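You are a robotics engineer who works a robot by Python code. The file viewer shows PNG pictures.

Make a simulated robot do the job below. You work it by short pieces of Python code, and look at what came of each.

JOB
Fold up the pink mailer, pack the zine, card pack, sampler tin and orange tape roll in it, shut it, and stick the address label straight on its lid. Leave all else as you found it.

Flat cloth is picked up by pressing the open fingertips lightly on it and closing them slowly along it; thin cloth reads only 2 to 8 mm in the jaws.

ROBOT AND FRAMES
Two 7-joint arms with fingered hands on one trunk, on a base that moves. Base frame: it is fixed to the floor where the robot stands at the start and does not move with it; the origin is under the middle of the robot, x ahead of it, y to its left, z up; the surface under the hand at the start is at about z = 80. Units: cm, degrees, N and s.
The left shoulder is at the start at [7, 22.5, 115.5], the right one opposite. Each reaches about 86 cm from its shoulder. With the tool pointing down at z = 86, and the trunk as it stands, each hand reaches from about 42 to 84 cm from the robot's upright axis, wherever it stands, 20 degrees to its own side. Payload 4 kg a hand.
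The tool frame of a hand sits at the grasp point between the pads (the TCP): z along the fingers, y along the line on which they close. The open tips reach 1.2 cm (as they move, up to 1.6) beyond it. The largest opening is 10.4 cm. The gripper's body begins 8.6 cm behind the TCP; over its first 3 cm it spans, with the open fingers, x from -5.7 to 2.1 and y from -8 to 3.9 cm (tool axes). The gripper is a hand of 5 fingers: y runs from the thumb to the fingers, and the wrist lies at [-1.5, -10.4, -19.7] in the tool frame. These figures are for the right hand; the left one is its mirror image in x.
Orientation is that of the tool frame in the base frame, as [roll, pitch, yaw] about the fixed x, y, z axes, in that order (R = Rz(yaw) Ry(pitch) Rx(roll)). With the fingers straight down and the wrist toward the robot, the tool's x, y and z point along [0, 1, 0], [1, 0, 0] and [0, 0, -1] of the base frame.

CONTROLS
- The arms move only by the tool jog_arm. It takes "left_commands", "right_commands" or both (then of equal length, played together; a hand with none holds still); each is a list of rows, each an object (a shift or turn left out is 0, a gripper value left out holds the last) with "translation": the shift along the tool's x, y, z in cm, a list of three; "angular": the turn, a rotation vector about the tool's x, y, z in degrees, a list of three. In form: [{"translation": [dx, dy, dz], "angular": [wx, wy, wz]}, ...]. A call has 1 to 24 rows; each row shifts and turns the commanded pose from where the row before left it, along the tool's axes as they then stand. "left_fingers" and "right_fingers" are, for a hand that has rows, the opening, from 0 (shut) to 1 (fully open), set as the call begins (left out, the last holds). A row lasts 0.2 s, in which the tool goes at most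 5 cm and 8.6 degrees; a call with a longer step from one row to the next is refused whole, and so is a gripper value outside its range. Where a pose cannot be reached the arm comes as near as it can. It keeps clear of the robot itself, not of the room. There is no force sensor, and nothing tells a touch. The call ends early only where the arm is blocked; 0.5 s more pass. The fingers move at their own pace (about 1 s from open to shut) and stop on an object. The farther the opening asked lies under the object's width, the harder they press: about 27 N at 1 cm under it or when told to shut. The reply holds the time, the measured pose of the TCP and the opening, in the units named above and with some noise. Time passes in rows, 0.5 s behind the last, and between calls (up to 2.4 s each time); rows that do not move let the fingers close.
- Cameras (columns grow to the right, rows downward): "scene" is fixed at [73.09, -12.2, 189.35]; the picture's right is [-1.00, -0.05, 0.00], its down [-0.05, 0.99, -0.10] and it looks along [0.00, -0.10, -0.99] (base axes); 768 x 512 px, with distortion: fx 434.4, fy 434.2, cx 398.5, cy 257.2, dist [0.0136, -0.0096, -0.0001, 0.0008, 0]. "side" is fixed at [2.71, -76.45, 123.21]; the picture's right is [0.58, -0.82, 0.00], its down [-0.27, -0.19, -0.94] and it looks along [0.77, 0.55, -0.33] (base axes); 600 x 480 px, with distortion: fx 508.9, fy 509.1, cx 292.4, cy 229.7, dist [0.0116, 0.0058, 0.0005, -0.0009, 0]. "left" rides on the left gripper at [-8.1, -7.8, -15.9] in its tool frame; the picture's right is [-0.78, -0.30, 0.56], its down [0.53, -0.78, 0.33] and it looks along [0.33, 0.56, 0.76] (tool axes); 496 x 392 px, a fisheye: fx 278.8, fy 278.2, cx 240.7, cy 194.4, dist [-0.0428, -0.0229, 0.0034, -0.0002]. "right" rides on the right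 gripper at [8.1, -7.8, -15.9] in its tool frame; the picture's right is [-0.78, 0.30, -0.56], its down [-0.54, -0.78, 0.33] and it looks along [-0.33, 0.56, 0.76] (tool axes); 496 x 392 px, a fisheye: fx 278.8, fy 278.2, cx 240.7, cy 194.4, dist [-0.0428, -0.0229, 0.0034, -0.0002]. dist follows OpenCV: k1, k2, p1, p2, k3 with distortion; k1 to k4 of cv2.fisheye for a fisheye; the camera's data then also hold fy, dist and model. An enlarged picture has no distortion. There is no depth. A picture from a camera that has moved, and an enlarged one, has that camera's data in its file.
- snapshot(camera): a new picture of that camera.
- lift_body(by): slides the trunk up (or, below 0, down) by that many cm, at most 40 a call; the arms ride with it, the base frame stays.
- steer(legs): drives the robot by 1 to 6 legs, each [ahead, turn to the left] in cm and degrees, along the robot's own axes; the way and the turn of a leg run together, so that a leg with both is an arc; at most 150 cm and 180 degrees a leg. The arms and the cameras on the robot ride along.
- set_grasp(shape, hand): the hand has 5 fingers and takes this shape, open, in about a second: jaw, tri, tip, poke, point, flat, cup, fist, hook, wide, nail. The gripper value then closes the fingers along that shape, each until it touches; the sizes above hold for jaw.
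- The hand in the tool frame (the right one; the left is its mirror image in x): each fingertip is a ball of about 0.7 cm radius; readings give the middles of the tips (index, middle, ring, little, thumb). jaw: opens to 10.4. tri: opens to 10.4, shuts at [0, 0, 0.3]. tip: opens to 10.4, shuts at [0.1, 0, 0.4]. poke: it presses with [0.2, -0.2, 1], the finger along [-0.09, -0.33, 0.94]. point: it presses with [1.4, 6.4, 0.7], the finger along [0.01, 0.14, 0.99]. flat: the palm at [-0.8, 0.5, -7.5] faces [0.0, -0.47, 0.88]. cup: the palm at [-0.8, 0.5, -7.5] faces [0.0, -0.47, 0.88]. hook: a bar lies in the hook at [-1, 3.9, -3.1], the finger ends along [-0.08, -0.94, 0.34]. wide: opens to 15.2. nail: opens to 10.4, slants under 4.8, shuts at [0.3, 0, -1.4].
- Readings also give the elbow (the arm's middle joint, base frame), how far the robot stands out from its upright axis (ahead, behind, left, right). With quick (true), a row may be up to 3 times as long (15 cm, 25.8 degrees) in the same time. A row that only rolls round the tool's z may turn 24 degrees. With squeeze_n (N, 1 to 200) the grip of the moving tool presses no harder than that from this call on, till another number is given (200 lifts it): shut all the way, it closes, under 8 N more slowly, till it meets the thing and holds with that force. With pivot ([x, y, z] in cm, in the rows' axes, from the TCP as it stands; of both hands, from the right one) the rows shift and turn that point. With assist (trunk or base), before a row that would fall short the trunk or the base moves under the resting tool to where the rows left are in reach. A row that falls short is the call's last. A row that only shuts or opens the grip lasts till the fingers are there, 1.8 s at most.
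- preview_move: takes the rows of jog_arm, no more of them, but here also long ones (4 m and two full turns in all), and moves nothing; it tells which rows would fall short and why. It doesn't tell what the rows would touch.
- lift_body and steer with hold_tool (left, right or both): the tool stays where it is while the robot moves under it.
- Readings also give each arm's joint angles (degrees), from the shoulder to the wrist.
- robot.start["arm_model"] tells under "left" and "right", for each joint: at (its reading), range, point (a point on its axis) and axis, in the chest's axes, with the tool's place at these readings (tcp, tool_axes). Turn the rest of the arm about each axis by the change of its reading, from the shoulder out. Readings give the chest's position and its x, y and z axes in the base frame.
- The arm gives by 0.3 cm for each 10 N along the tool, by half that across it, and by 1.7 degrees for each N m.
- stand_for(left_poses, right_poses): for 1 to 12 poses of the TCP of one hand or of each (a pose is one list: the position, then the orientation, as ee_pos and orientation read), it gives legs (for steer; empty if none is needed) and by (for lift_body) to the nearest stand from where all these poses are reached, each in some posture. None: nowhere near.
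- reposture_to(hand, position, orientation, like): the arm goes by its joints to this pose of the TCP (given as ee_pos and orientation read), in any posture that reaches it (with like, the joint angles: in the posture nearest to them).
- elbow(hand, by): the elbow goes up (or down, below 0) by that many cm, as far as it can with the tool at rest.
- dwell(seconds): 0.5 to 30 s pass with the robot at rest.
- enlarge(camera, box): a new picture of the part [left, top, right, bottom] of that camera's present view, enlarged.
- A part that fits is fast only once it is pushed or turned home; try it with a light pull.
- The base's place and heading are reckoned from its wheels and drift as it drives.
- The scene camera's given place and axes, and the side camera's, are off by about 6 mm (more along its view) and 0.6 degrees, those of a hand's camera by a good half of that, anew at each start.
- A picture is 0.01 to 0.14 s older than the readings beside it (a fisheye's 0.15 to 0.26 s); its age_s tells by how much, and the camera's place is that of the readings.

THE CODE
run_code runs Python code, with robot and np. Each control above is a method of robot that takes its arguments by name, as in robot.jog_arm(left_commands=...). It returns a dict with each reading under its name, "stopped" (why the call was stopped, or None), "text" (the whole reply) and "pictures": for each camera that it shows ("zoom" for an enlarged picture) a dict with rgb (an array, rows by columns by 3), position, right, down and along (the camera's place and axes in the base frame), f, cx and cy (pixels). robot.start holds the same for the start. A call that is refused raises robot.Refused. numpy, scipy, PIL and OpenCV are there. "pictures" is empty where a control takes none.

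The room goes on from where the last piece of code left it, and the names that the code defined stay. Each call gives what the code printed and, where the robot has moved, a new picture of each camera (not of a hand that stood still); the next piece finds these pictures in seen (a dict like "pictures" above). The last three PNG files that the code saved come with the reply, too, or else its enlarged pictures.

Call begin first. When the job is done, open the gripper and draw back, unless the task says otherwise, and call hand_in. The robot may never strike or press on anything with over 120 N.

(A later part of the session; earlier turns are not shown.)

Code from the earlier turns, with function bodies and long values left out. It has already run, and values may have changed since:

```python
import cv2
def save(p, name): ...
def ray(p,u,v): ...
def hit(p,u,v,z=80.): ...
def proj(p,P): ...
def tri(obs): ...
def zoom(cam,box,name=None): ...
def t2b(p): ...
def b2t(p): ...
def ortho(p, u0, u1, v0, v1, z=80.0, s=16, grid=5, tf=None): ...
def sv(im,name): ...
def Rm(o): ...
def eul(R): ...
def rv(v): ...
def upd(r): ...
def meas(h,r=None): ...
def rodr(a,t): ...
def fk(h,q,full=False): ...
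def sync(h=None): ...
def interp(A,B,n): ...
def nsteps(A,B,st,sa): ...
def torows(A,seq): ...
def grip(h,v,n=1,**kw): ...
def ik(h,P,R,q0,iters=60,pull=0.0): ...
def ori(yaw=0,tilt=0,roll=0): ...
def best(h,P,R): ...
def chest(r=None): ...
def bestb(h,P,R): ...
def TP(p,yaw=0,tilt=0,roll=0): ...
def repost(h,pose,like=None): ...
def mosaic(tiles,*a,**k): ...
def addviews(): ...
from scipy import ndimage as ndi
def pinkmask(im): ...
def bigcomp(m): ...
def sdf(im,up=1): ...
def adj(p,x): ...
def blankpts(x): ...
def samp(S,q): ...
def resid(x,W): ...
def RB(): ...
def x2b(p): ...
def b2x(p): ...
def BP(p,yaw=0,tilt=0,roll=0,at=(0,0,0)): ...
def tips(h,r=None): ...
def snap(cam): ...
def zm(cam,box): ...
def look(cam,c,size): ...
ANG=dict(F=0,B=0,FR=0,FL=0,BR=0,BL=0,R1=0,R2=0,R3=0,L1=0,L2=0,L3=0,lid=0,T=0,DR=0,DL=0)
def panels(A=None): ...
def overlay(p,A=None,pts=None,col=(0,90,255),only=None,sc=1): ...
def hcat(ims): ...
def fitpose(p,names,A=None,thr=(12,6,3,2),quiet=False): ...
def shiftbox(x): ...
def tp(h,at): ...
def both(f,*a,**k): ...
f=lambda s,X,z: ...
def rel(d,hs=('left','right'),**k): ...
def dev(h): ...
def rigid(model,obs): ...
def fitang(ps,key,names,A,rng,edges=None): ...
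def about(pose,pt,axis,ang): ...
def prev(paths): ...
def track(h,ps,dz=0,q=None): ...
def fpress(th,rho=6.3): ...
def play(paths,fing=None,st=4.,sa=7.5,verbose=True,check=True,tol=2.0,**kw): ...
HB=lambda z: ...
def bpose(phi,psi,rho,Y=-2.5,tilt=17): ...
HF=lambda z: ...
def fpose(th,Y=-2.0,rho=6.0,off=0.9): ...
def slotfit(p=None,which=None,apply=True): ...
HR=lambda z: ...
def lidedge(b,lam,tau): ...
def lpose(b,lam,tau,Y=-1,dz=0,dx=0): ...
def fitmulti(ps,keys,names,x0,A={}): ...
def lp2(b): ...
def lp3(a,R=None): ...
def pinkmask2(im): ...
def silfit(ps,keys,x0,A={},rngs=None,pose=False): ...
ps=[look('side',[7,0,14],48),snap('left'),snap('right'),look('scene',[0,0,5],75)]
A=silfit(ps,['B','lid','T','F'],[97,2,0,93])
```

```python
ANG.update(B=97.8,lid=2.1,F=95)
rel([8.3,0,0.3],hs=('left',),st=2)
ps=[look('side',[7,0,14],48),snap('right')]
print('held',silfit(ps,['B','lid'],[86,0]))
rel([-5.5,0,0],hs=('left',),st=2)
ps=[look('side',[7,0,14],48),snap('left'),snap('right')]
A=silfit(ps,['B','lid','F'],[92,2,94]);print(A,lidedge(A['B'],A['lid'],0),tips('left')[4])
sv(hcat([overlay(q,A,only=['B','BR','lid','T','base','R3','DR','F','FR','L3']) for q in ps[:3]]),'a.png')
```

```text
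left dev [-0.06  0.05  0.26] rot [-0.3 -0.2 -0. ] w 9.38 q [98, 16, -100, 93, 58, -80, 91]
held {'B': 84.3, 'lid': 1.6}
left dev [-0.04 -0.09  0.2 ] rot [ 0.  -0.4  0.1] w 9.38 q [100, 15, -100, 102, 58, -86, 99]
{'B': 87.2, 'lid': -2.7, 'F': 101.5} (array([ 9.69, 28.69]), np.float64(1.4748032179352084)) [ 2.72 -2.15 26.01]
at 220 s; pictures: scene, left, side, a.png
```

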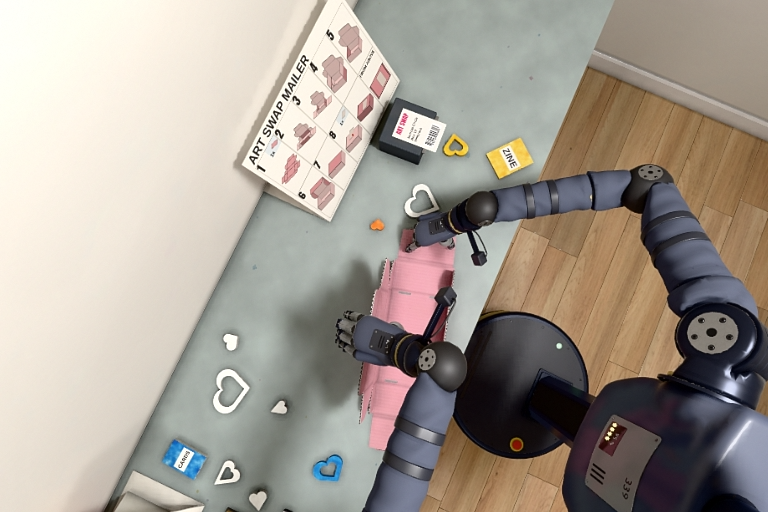

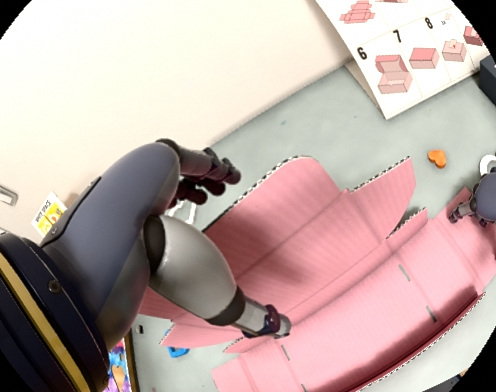

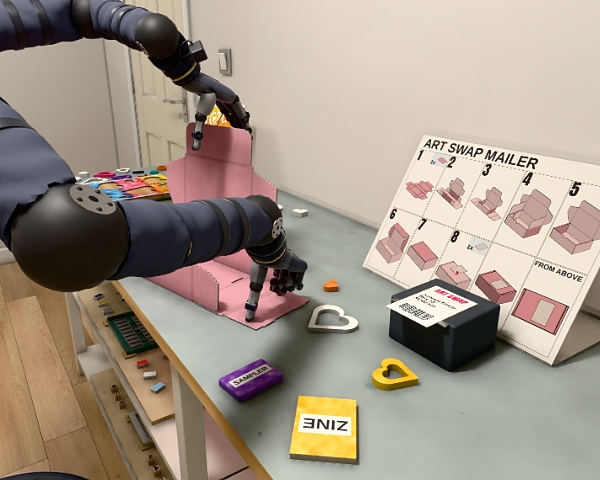

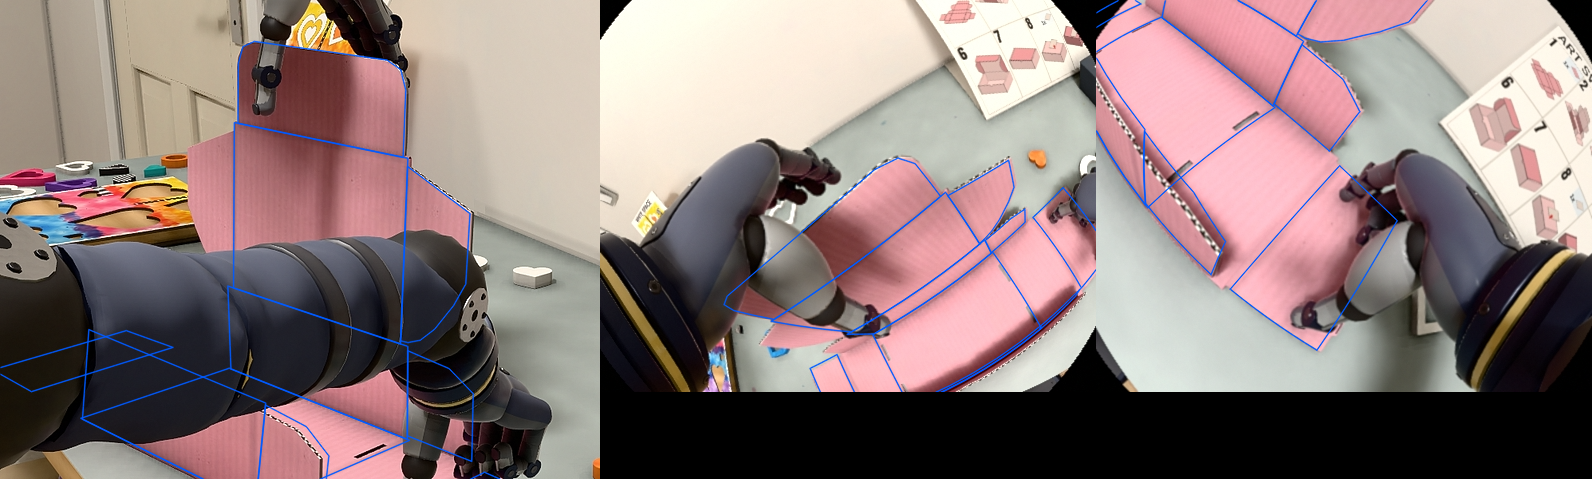

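```python
def lidang():
    ps=[look('side',[7,0,18],40),snap('right')]
    A=silfit(ps,['B'],[92],A=dict(lid=0.5,T=0));return A['B']
print('now',lidang())
for a in (100,112):
    play({'left':[lp3(t,26) for t in list(range(80,a,6))+[a]]},st=2.5,verbose=False);b1=lidang()
    play({'left':[lp3(t,26) for t in list(range(a-5,84,-6))+[84]]},st=2.5,verbose=False);b2=lidang()
    upd(robot.dwell(seconds=3));print(a,b1,b2,lidang())
```

```text
now 84.9
100 103.3 97.9 97.9
112 113.9 99.1 99.1
at 246 s; pictures: scene, left, side, 328_zoom.png, 332_zoom.png, 335_zoom.png
```

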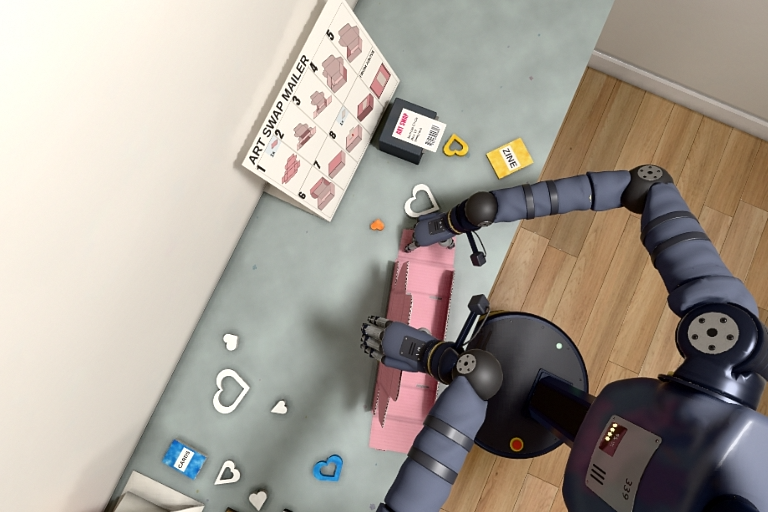

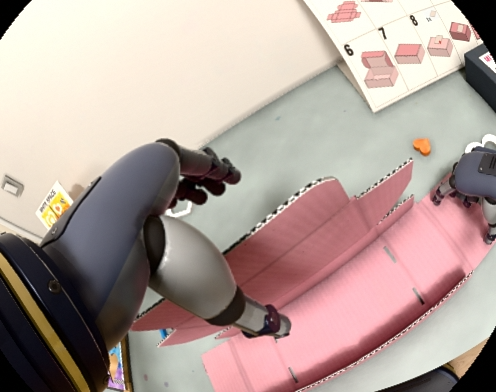

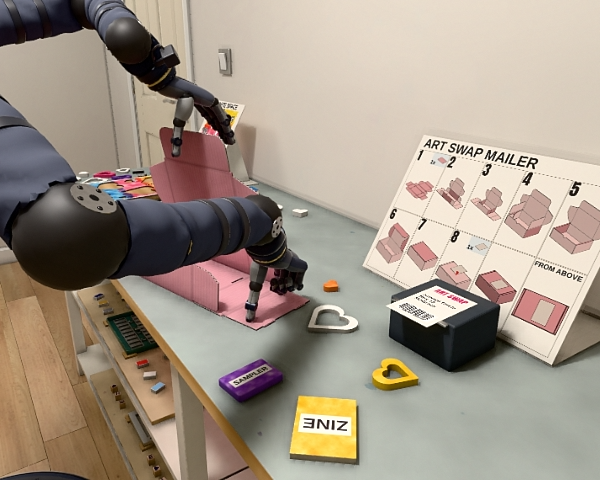

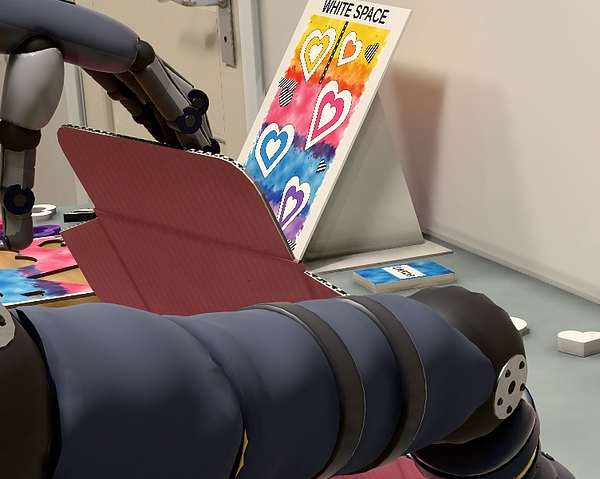

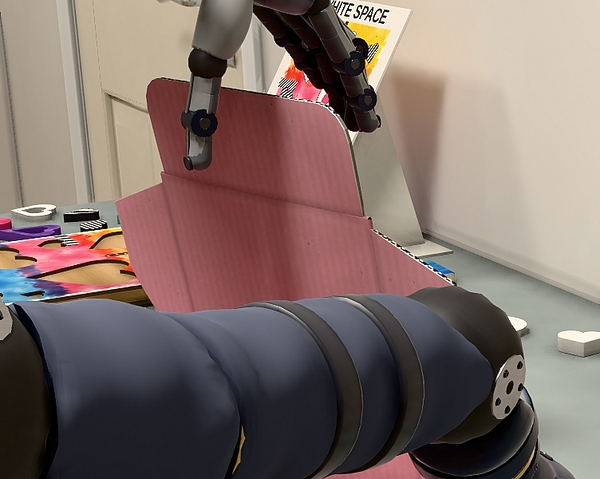

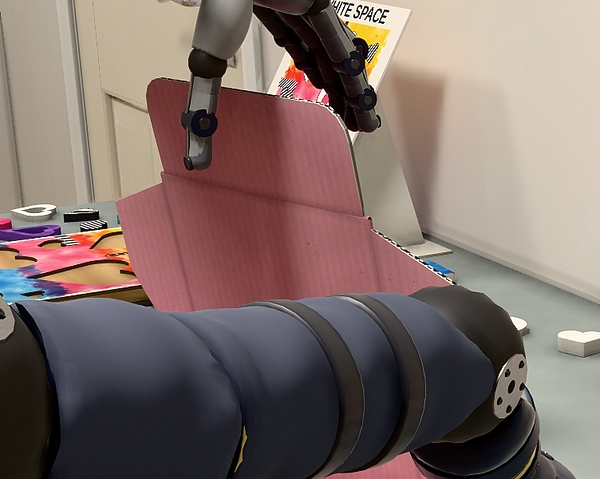

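```python
t=tips('left')[4];rel([6.2-t[0],0,0],hs=('left',),st=2,verbose=False);rel([-2,0,0],hs=('left',),st=2,verbose=False)
print('B',lidang())
rel([0,0,6],hs=('left',),verbose=False)
play({'left':[BP([-4,10,34],-30,0)]},verbose=False)
play({'right':[HR(6),BP([-2,-26,16],0,0,10)]},verbose=False)
upd(robot.set_grasp(shape='tip',hand='left'));r=upd(robot.set_grasp(shape='wide',hand='right'));print(r['right_fingertips'],r['right_width'])
play({'left':[BP([-3,16,20],-80,0)]},fing={'left':0.8})
slotfit()
TAB={}
for g in (0.8,0.6,0.45,0.3,0.2,1.0):
    r=grip('right',g);TAB[g]=np.array(r['right_fingertips']);print(g,r['right_width'],r['right_fingertips'])
ps=[look('side',[0,0,10],55),snap('left'),snap('right'),look('scene',[0,0,5],75)]
A=silfit(ps,['B','lid','F'],[90,1,94]);print(A);ANG.update(A)
sv(hcat([overlay(q,A) for q in ps[:3]]),'a.png')
```

```text
B 88.9
[[0.62, 8.22, -1.31], [-1.1, 8.05, -1.21], [-2.68, 7.34, -1.12], [-4.8, 6.73, -2.62], [-0.08, -8.24, -1.36]] 14.98
left dev [-0.05  0.01  0.17] rot [ 0.2 -0.3 -0.1] w 8.63 q [98, 65, -110, 135, 76, -42, 11]
slots [[3.66, 10.83], [3.52, -10.85]]
rigid res [0.02 0.02]
shift [-0.27  0.02 -0.38] -> [63.99 22.09 79.95] -7.0
0.8 12.26 [[0.64, 6.59, -0.24], [-1.06, 6.74, -0.03], [-2.73, 6.89, -0.42], [-4.22, 6.62, -2.49], [-0.01, -6.82, -0.25]]
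0.6 9.28 [[0.63, 5.35, 0.42], [-1.17, 5.29, 0.43], [-2.76, 5.29, 0.04], [-4.24, 5.04, -1.64], [-0.04, -5.41, 0.3]]
0.45 7.03 [[0.57, 4.1, 0.36], [-1.01, 4.19, 0.46], [-2.81, 4.23, 0.05], [-4.16, 4.47, -1.36], [0.01, -4.21, 0.31]]
0.3 4.46 [[0.57, 2.94, 0.33], [-1.15, 3.01, 0.38], [-2.74, 3.02, 0.03], [-4.2, 3.2, -1.1], [-0.05, -3.04, 0.34]]
0.2 3.17 [[0.64, 2.18, 0.39], [-1.05, 2.16, 0.33], [-2.78, 2.31, 0.04], [-4.27, 2.43, -1.22], [-0.02, -2.26, 0.33]]
1.0 15.18 [[0.6, 8.25, -1.39], [-1.12, 8.29, -1.31], [-2.82, 8.31, -1.65], [-4.63, 7.81, -3.8], [-0.02, -8.38, -1.51]]
{'B': 88.4, 'lid': 1.1, 'F': 96.0}
at 270 s; pictures: scene, right, left, side, a.png
```

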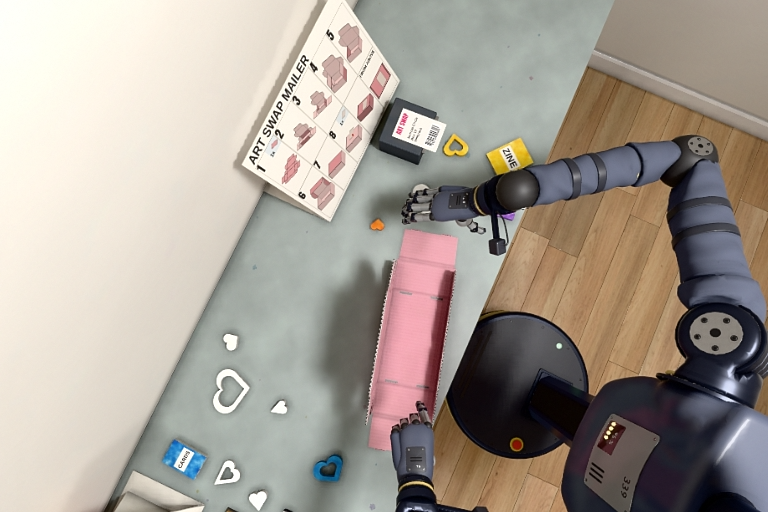

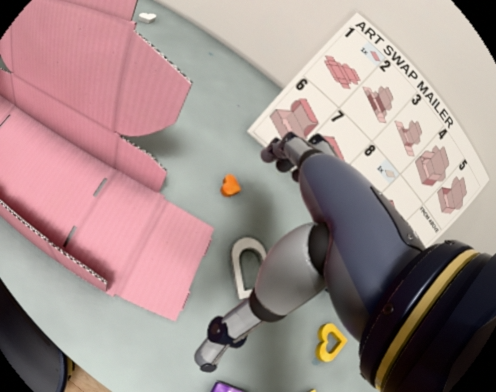

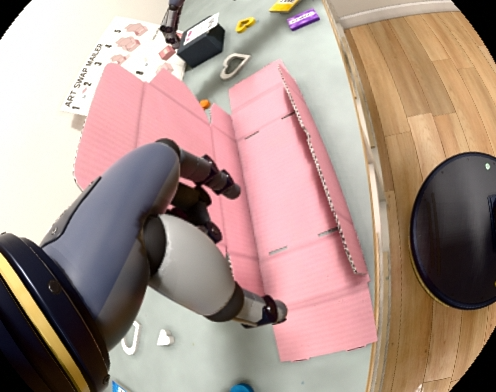

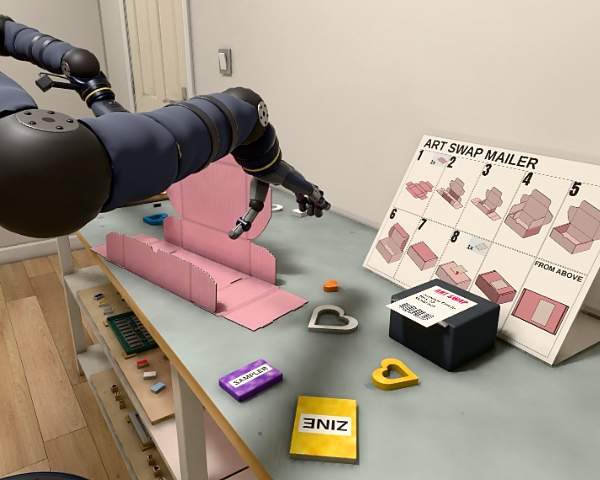

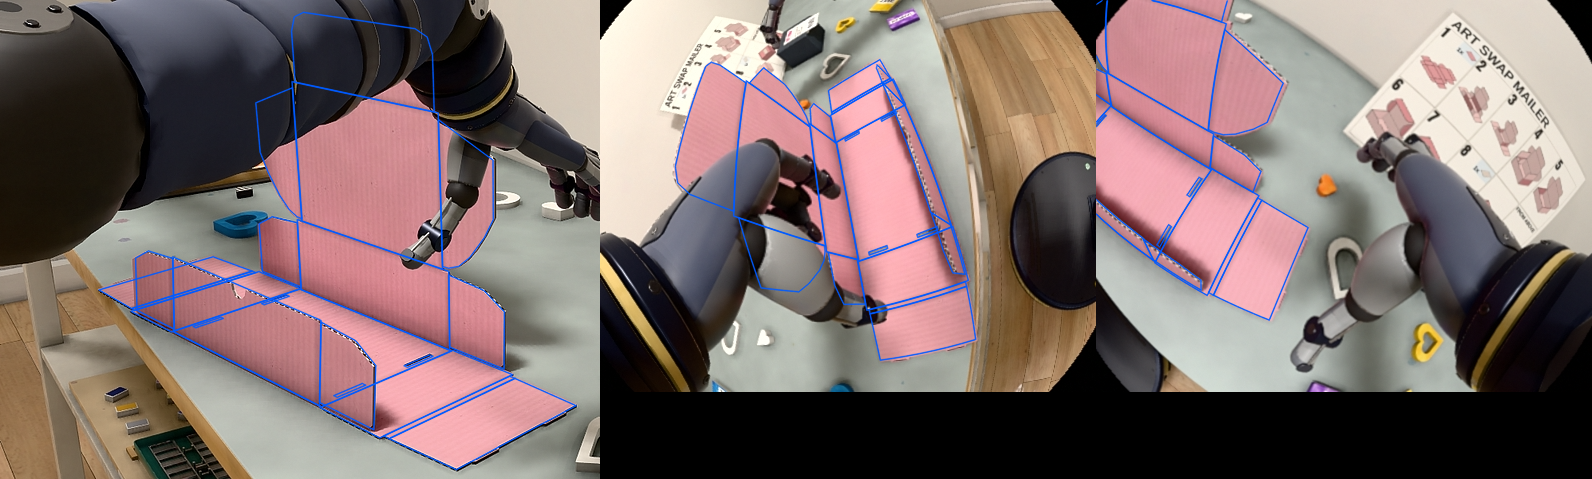

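```python
def hold(h,z,X=-0.5,Y=8): 
    s=1 if h=='left' else -1
    return BP([X,s*Y,z],-90*s,at=(0,0,0.3))
play({'left':[hold('left',12),hold('left',1.4)]},verbose=False);play({'left':[hold('left',0.35)]})
def earp(h,g,Y,z,X=0.3,roll=10):
    s=1 if h=='left' else -1
    zt=np.interp(g,[0.6,0.8,1],[0.35,-0.25,-1.45]);yaw=np.interp(g,[0.25,1],[6,2])
    return BP([X,s*Y,z],s*yaw,0,-s*roll,at=(-s*0.3,0,zt))
h='right'
play({h:[earp(h,1,21,10),earp(h,1,17.2,7.5),earp(h,1,17.1,4.9)]},st=1.5)
sv(look('side',[0,-14,5],30)['rgb'],'b.png')
for g,Y,z in ((0.9,16.9,4.5),(0.8,16.7,4.2),(0.7,16.5,3.9),(0.6,16.2,3.7),(0.45,15.4,3.5),(0.3,14.2,3.5)):
    r=play({h:[earp(h,g,Y,z,X=0.2)]},fing={h:g},verbose=False);print(g,r[h+'_width'],tips(h)[[0,4]].round(1).tolist())
sv(hcat([look('side',[0,-14,5],30)['rgb'],snap('right')['rgb'],snap('left')['rgb']]),'a.png')
```

```text
left dev [-0.13 -0.13  0.68] rot [-0.6 -0.2  0. ] w 8.63 q [74, 40, -115, 105, 64, -23, 2]
right dev [-0.26 -0.13  0.09] rot [-0.1  0.2 -0.1] w 15.19 q [29, 49, -54, 107, 36, -52, 42]
0.9 14.78 [[7.8, -17.2, 4.7], [-8.1, -17.1, 4.8]]
0.8 14.24 [[7.4, -17.2, 4.9], [-7.9, -16.9, 4.8]]
0.7 14.18 [[7.3, -17.1, 5.0], [-7.7, -16.9, 4.9]]
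0.6 14.17 [[7.3, -16.8, 4.9], [-7.7, -16.5, 4.9]]
0.45 14.17 [[7.4, -16.4, 4.8], [-7.7, -15.6, 4.8]]
0.3 14.14 [[7.3, -15.2, 4.9], [-7.8, -14.2, 4.8]]
at 279 s; pictures: scene, right, left, side, b.png, a.png
```

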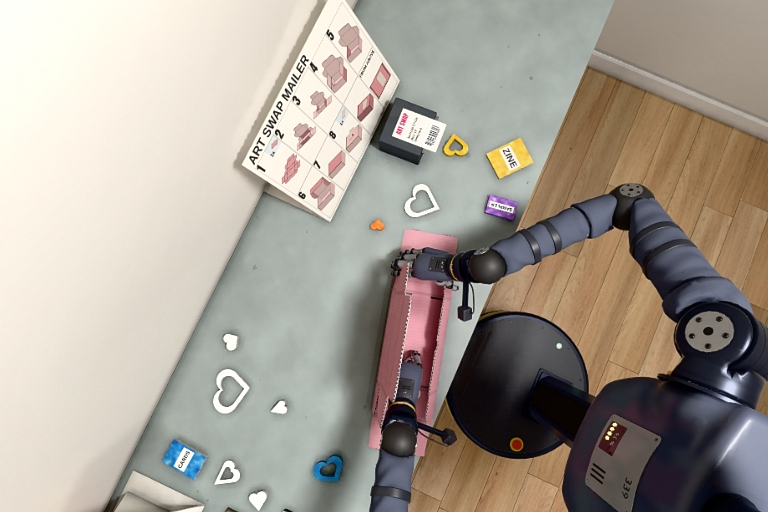

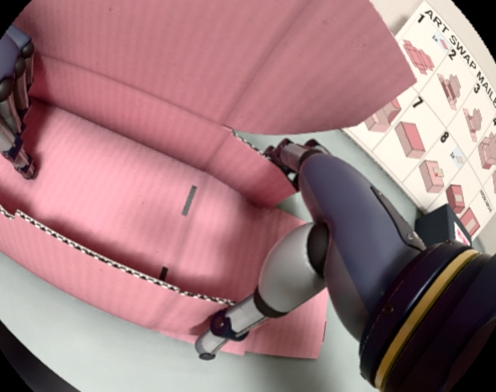

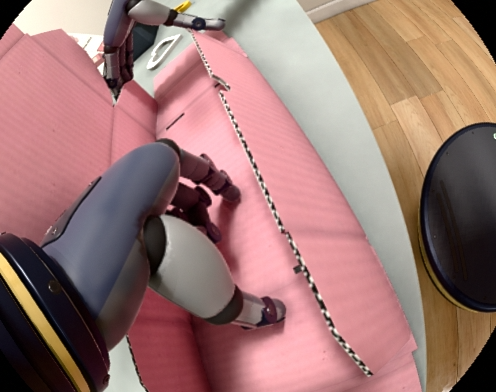

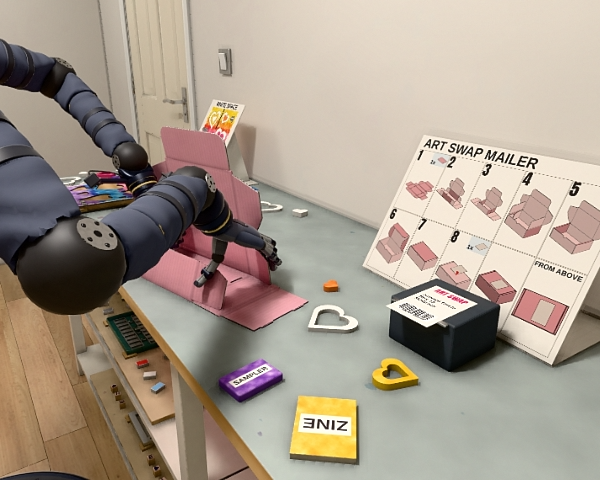

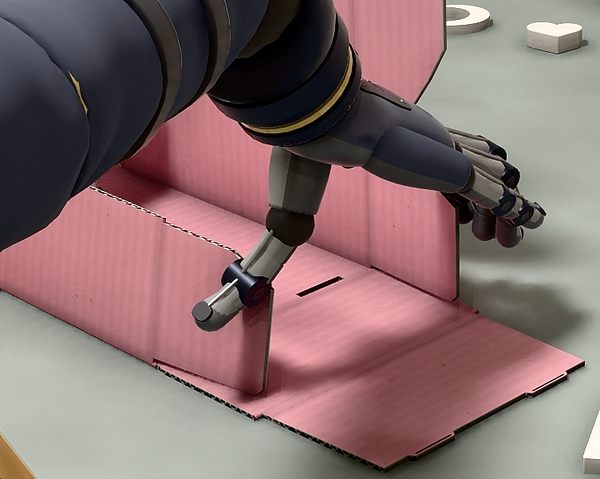

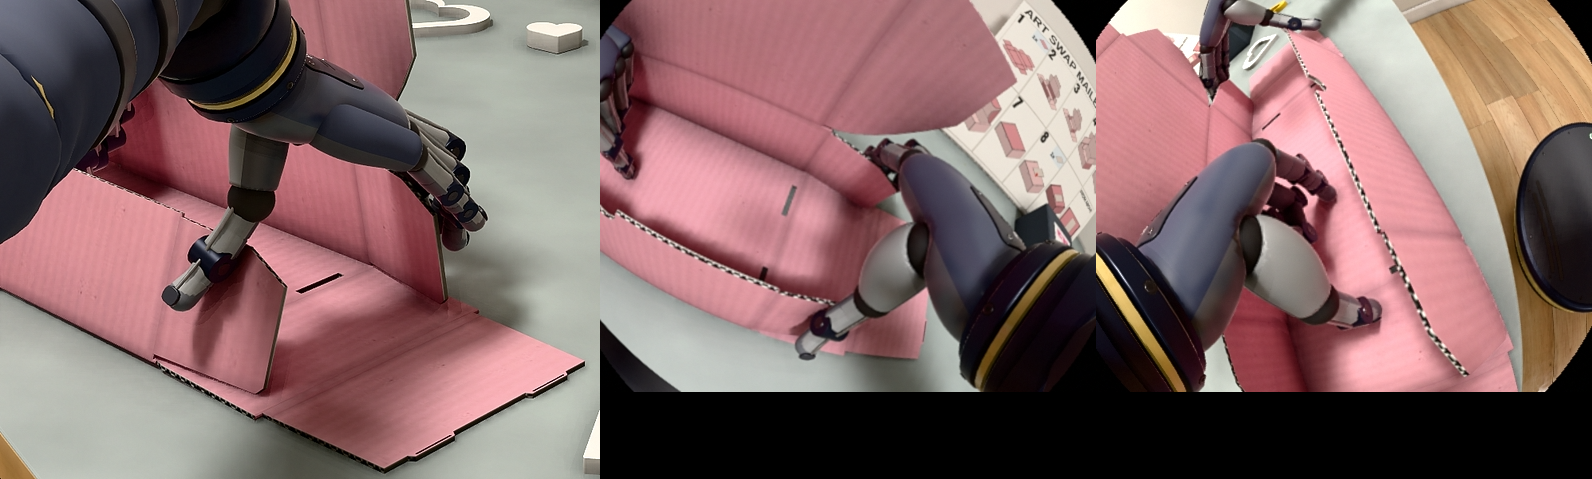

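```python
h='right'
play({h:[earp(h,0.3,14.2,5.5,X=0.2)]},fing={h:1.0},verbose=False)
play({h:[earp(h,1,17,8),earp(h,1,22,10)]},st=1.5,verbose=False)
upd(robot.set_grasp(shape='jaw',hand=h));r=grip(h,0.35);print(r['right_fingertips'],r['right_width'])
print(dev('left'))
slotfit()
ps=[look('side',[0,0,10],55),snap('left'),snap('right'),look('scene',[0,0,5],75)]
A=silfit(ps,['B','F','FR','BR'],[96,96,5,5]);print(A);ANG.update(A)
sv(hcat([overlay(q,A) for q in ps[:3]]),'a.png')
```

```text
[[0.66, 2.27, 0.42], [-1.07, 2.59, 0.41], [-2.65, 2.63, -0.01], [-4.37, 2.85, -1.23], [0.04, -2.33, 0.32]] 3.47
[ 0.03 -0.12  0.86]
slots [[3.9, -10.82]]
{'B': 88.9, 'F': 100.8, 'FR': 8.0, 'BR': 1.7}
at 285 s; pictures: scene, right, side, a.png
```

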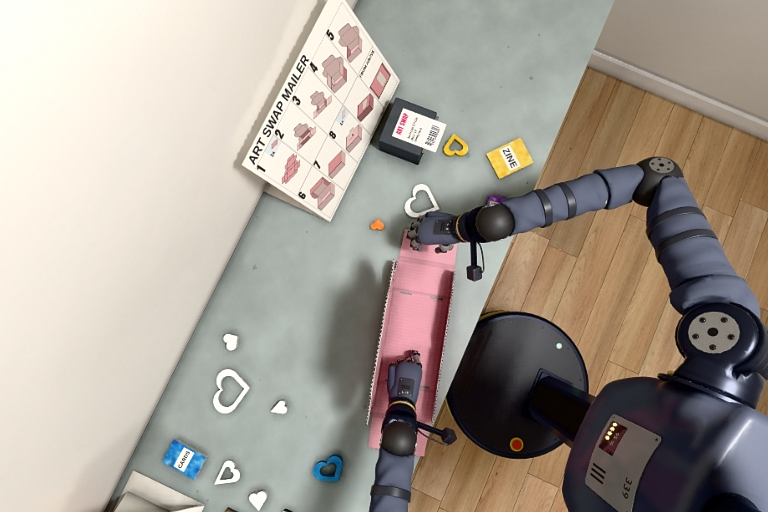

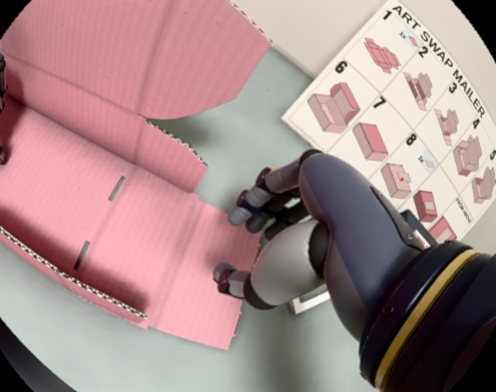

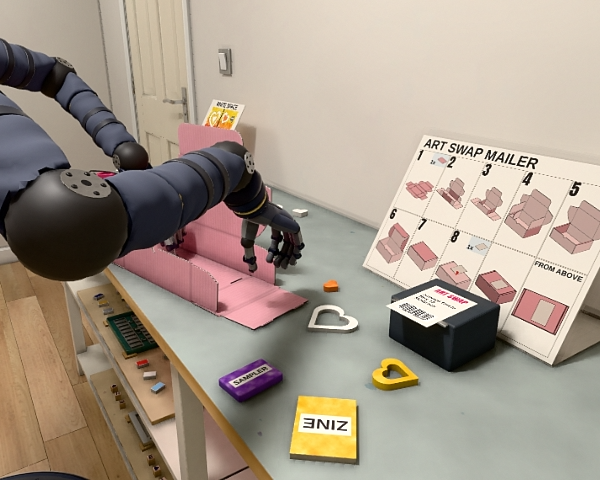

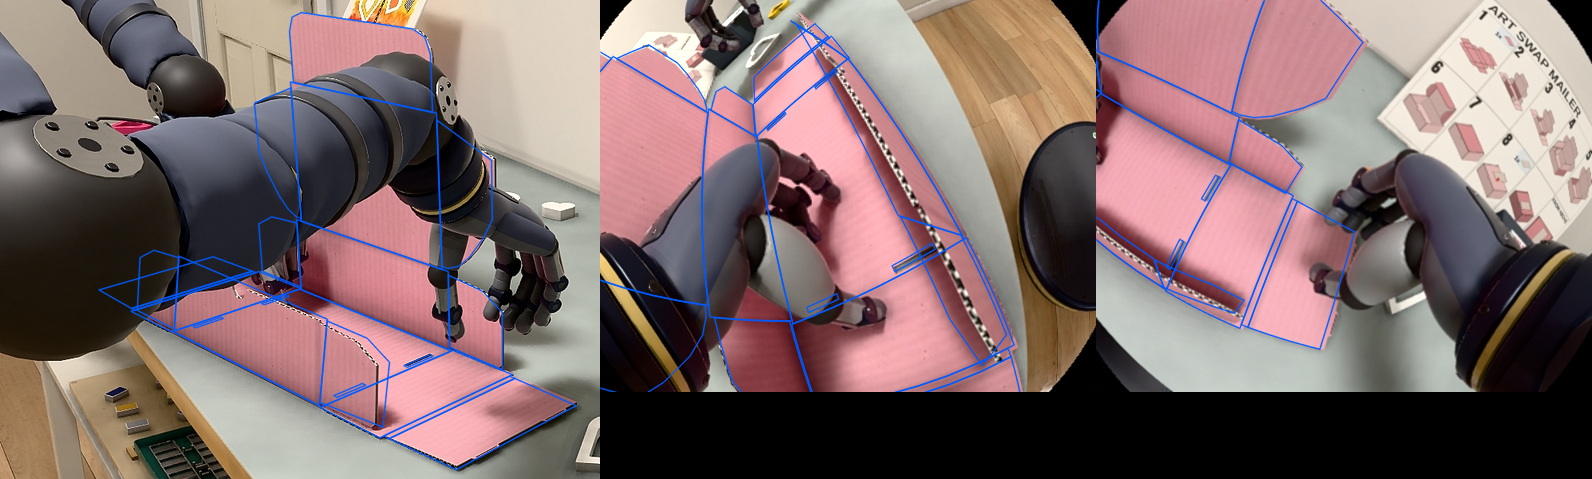

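```python
ANG.update(F=96,B=89,FR=0,BR=0)
def ear_xy(front,s,phi,rho=5.3,off=0.9):
    f=np.radians(phi);k=-1 if front else 1
    return np.array([k*(7.3-rho*np.sin(f)+off*np.cos(f)),s*(11.2+rho*np.cos(f)+off*np.sin(f))])
def epose(h,front,xy,z=2.1,roll=15):
    s=1 if h=='left' else -1
    at=(0,-2.33,0.32) if front else (-s*0.66,2.3,0.42)
    return BP([xy[0],xy[1],z],s*5,0,-s*roll,at=at)
h='right';s=-1
play({h:[epose(h,1,(-8.7,-22),8),epose(h,1,(-8.7,-21),2.1),epose(h,1,(-8.7,-16.6))]},st=2)
play({h:[epose(h,1,ear_xy(1,s,p)) for p in (0,15,30,45)]},st=1.2);print(dev('left'))
sv(hcat([look('side',[0,-14,5],30)['rgb'],snap('right')['rgb'],snap('left')['rgb']]),'b.png')
play({h:[epose(h,1,ear_xy(1,s,p)) for p in (55,65,75,85,95)]},st=1.2);print(dev('left'))
sv(hcat([look('side',[0,-14,5],30)['rgb'],snap('right')['rgb'],snap('left')['rgb']]),'a.png')
```

```text
right dev [-0.1  -0.01  0.07] rot [-0.3 -0.2  0.1] w 3.67 q [16, 56, -49, 116, 31, -45, 50]
right dev [-0.15  0.06 -0.25] rot [-0.3 -0.2  0.2] w 3.58 q [23, 50, -52, 110, 34, -48, 47]
[ 0.03 -0.12  0.86]
right dev [-0.06 -0.14 -0.12] rot [-0.3 -0.2  0.1] w 3.61 q [25, 42, -53, 108, 29, -53, 49]
[ 0.03 -0.12  0.85]
at 291 s; pictures: scene, right, side, b.png, a.png
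```

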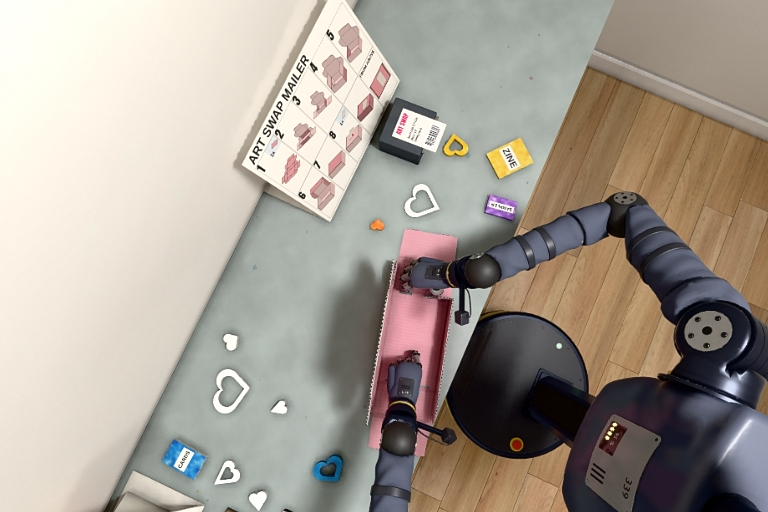

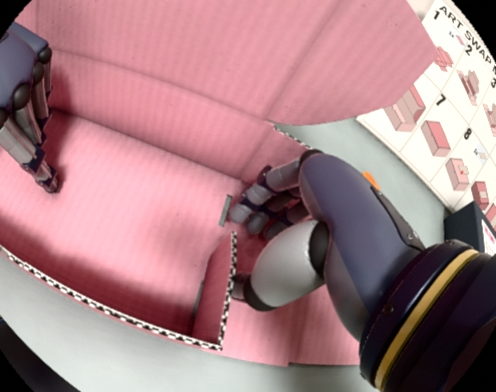

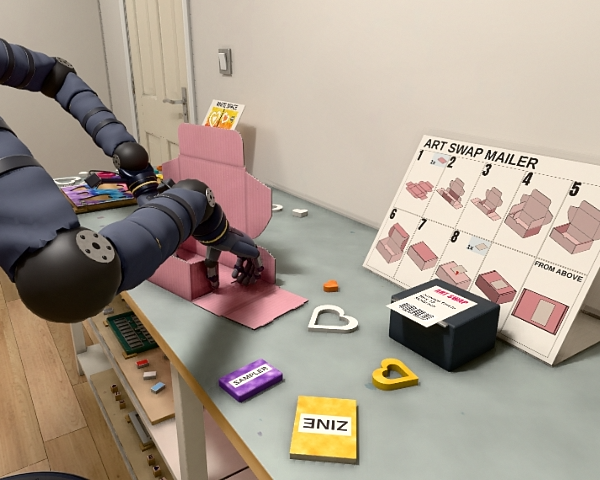

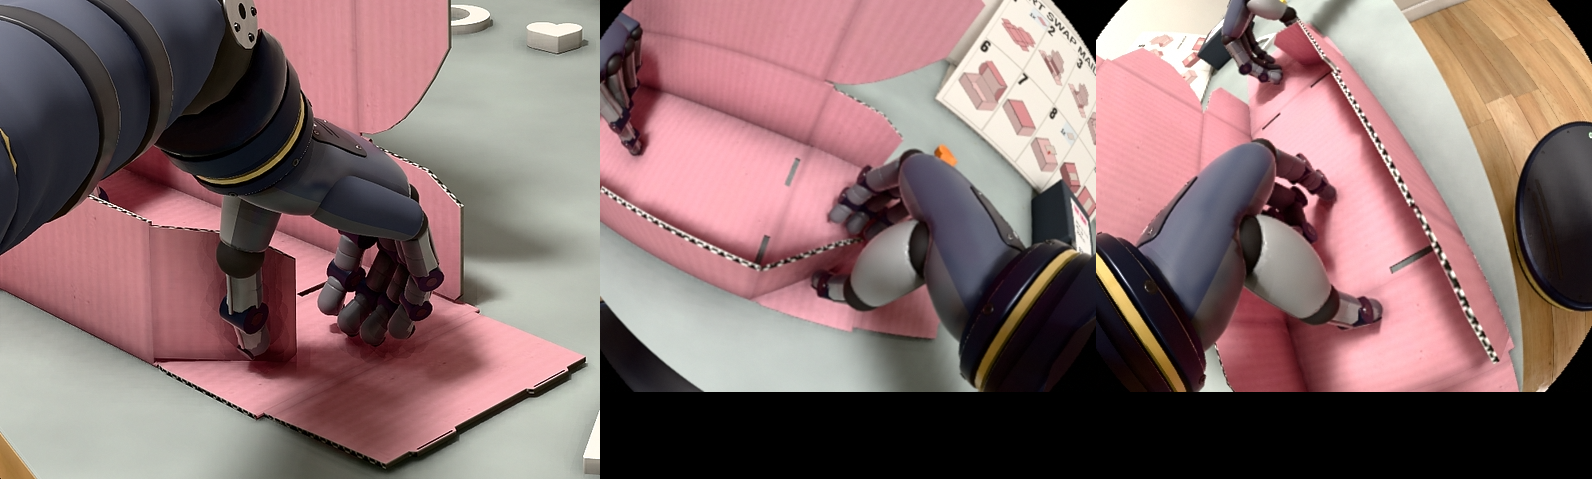

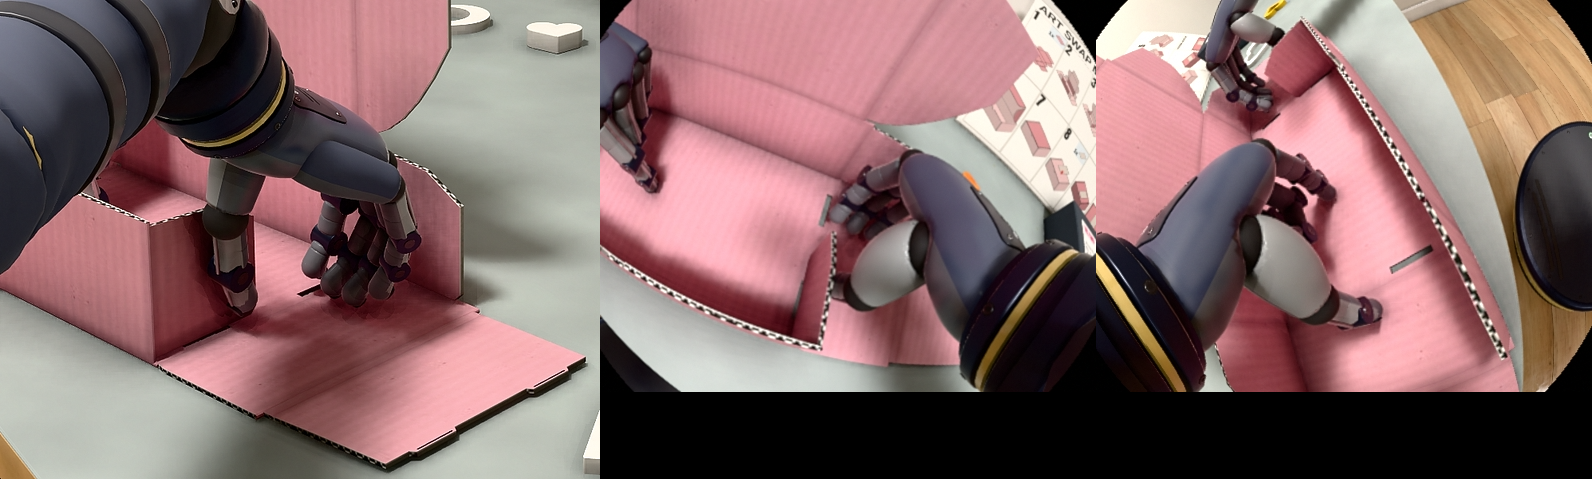

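```python
def earang(front,s,q=None,z=6.9):
    pass
play({h:[epose(h,1,ear_xy(1,s,p)) for p in (103,110,118)]},st=1.2,verbose=False)
pa=look('scene',[0,-8,5],30);pr=snap('right')
sv(hcat([overlay(q,dict(F=91,FR=118),only=['FR','F']) for q in (pa,pr)]),'b.png')
play({h:[epose(h,1,ear_xy(1,s,p)) for p in (105,90,75)]+[epose(h,1,(-2.5,-17)),epose(h,1,(-2,-22),4)]},st=1.5,verbose=False)
ps=[look('scene',[0,-8,5],30),snap('right'),look('side',[0,-12,5],30)]
A=fitmulti(ps,['F','FR'],['F','FR'],[91,85]);print(A)
sv(hcat([overlay(q,A,only=['FR','F','base','BR']) for q in ps]),'a.png')
```

```text
{'F': 90.3, 'FR': 78.4}
at 294 s; pictures: scene, right, side, b.png, a.png
```

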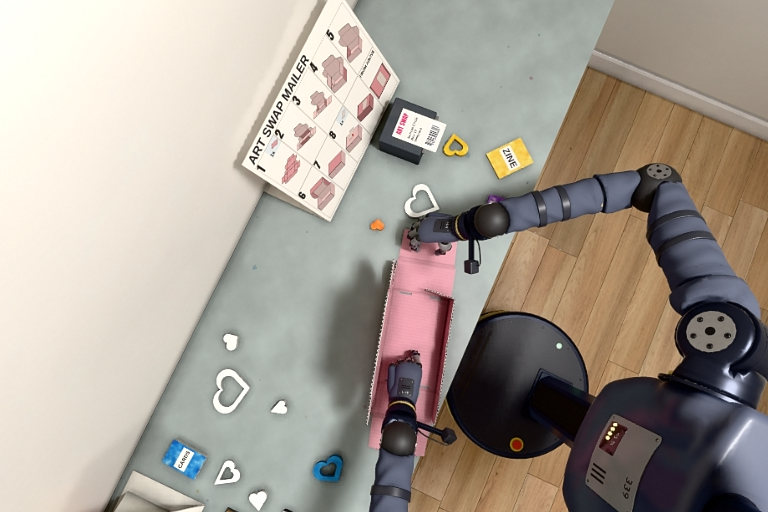

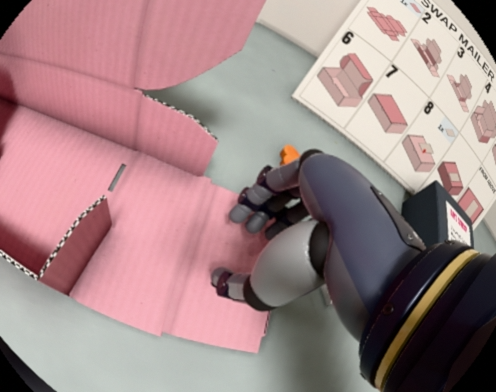

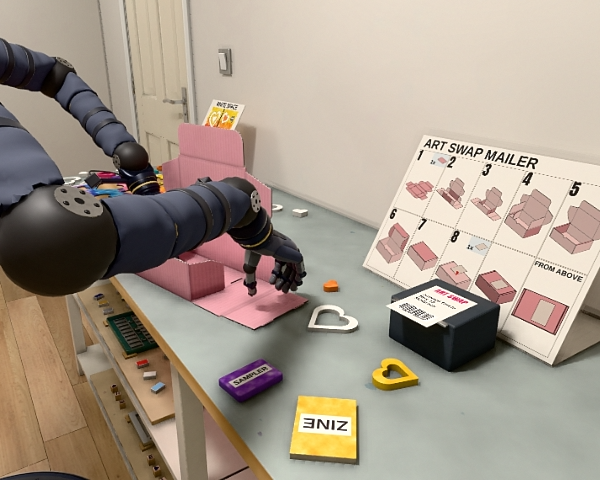

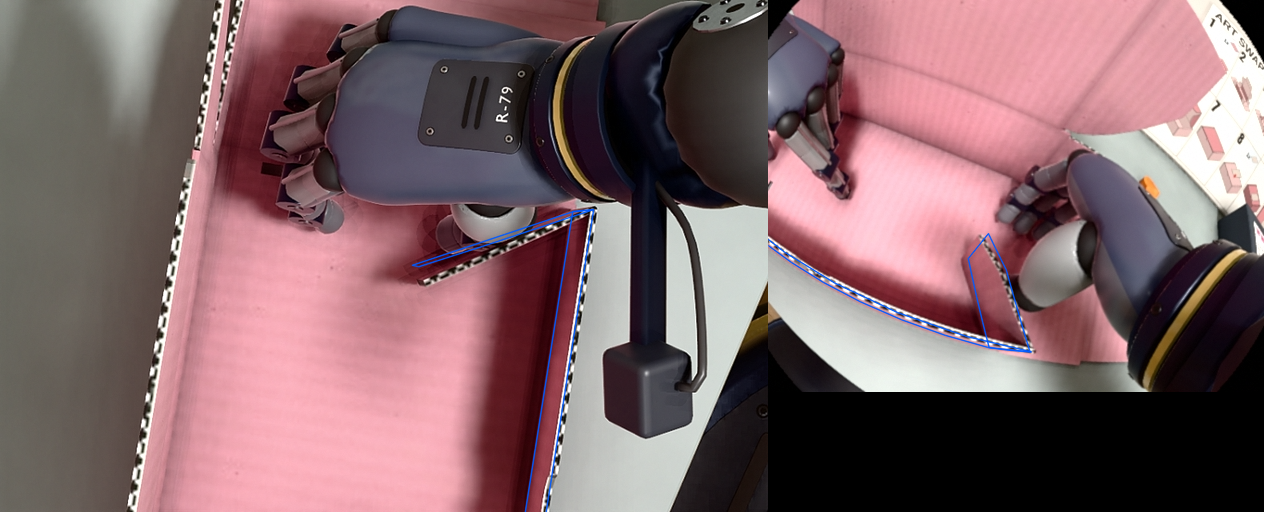

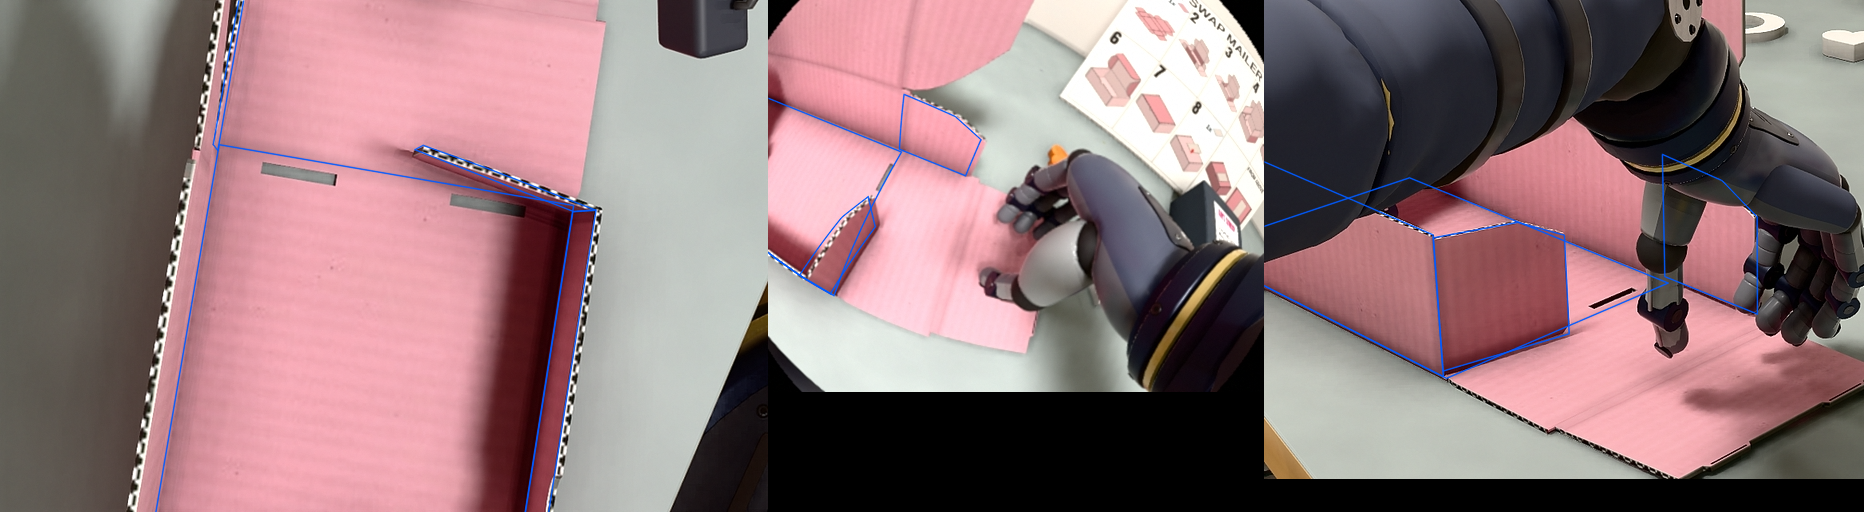

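```python
play({h:[epose(h,0,(8.9,-22),3),epose(h,0,(8.9,-20),2.1,20),epose(h,0,(8.9,-16.6),2.1,20)]},st=2)
play({h:[epose(h,0,ear_xy(0,s,p),2.1,20) for p in (0,15,30,45)]},st=1.2,verbose=False);print(dev('left'))
sv(hcat([look('side',[0,-14,5],30)['rgb'],snap('right')['rgb'],snap('left')['rgb']]),'b.png')
play({h:[epose(h,0,ear_xy(0,s,p),2.1,18) for p in (55,65,75)]+[epose(h,0,(2.3,Y),2.1,15) for Y in (-12.1,-10,-7.6)]},st=1.0,verbose=False);print(dev('left'),tips(h)[[0,4]])
pa=look('scene',[0,-8,5],30);pr=snap('right')
sv(hcat([overlay(q,dict(F=90,FR=135,BR=135,B=90),only=['FR','F','BR']) for q in (pa,pr)]),'c.png')
play({h:[epose(h,0,(2.3,Y),2.1,15) for Y in (-10,-16)]+[epose(h,0,(2.3,-22),4,15)]},st=1.5,verbose=False)
ps=[look('scene',[0,-8,5],30),snap('right'),look('side',[0,-12,5],30)]
A=fitmulti(ps,['F','FR'],['F','FR'],[90,88]);A.update(fitmulti(ps,['B','BR'],['B','BR'],[90,88]));print(A)
sv(hcat([overlay(q,A,only=['FR','F','base','BR']) for q in ps]),'a.png')
```

```text
right dev [-0.06 -0.11 -0.21] rot [-0.3  0.  -0.2] w 3.65 q [33, 41, -52, 90, 49, -44, 34]
[-0.05 -0.14  0.84]
[-0.03 -0.13  0.84] [[ 2.19 -8.15  2.08]
 [-3.01 -8.36  2.02]]
{'F': 94.7, 'FR': 85.4, 'B': 92.7, 'BR': 92.4}
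at 304 s; pictures: scene, right, side, b.png, c.png, a.png
```

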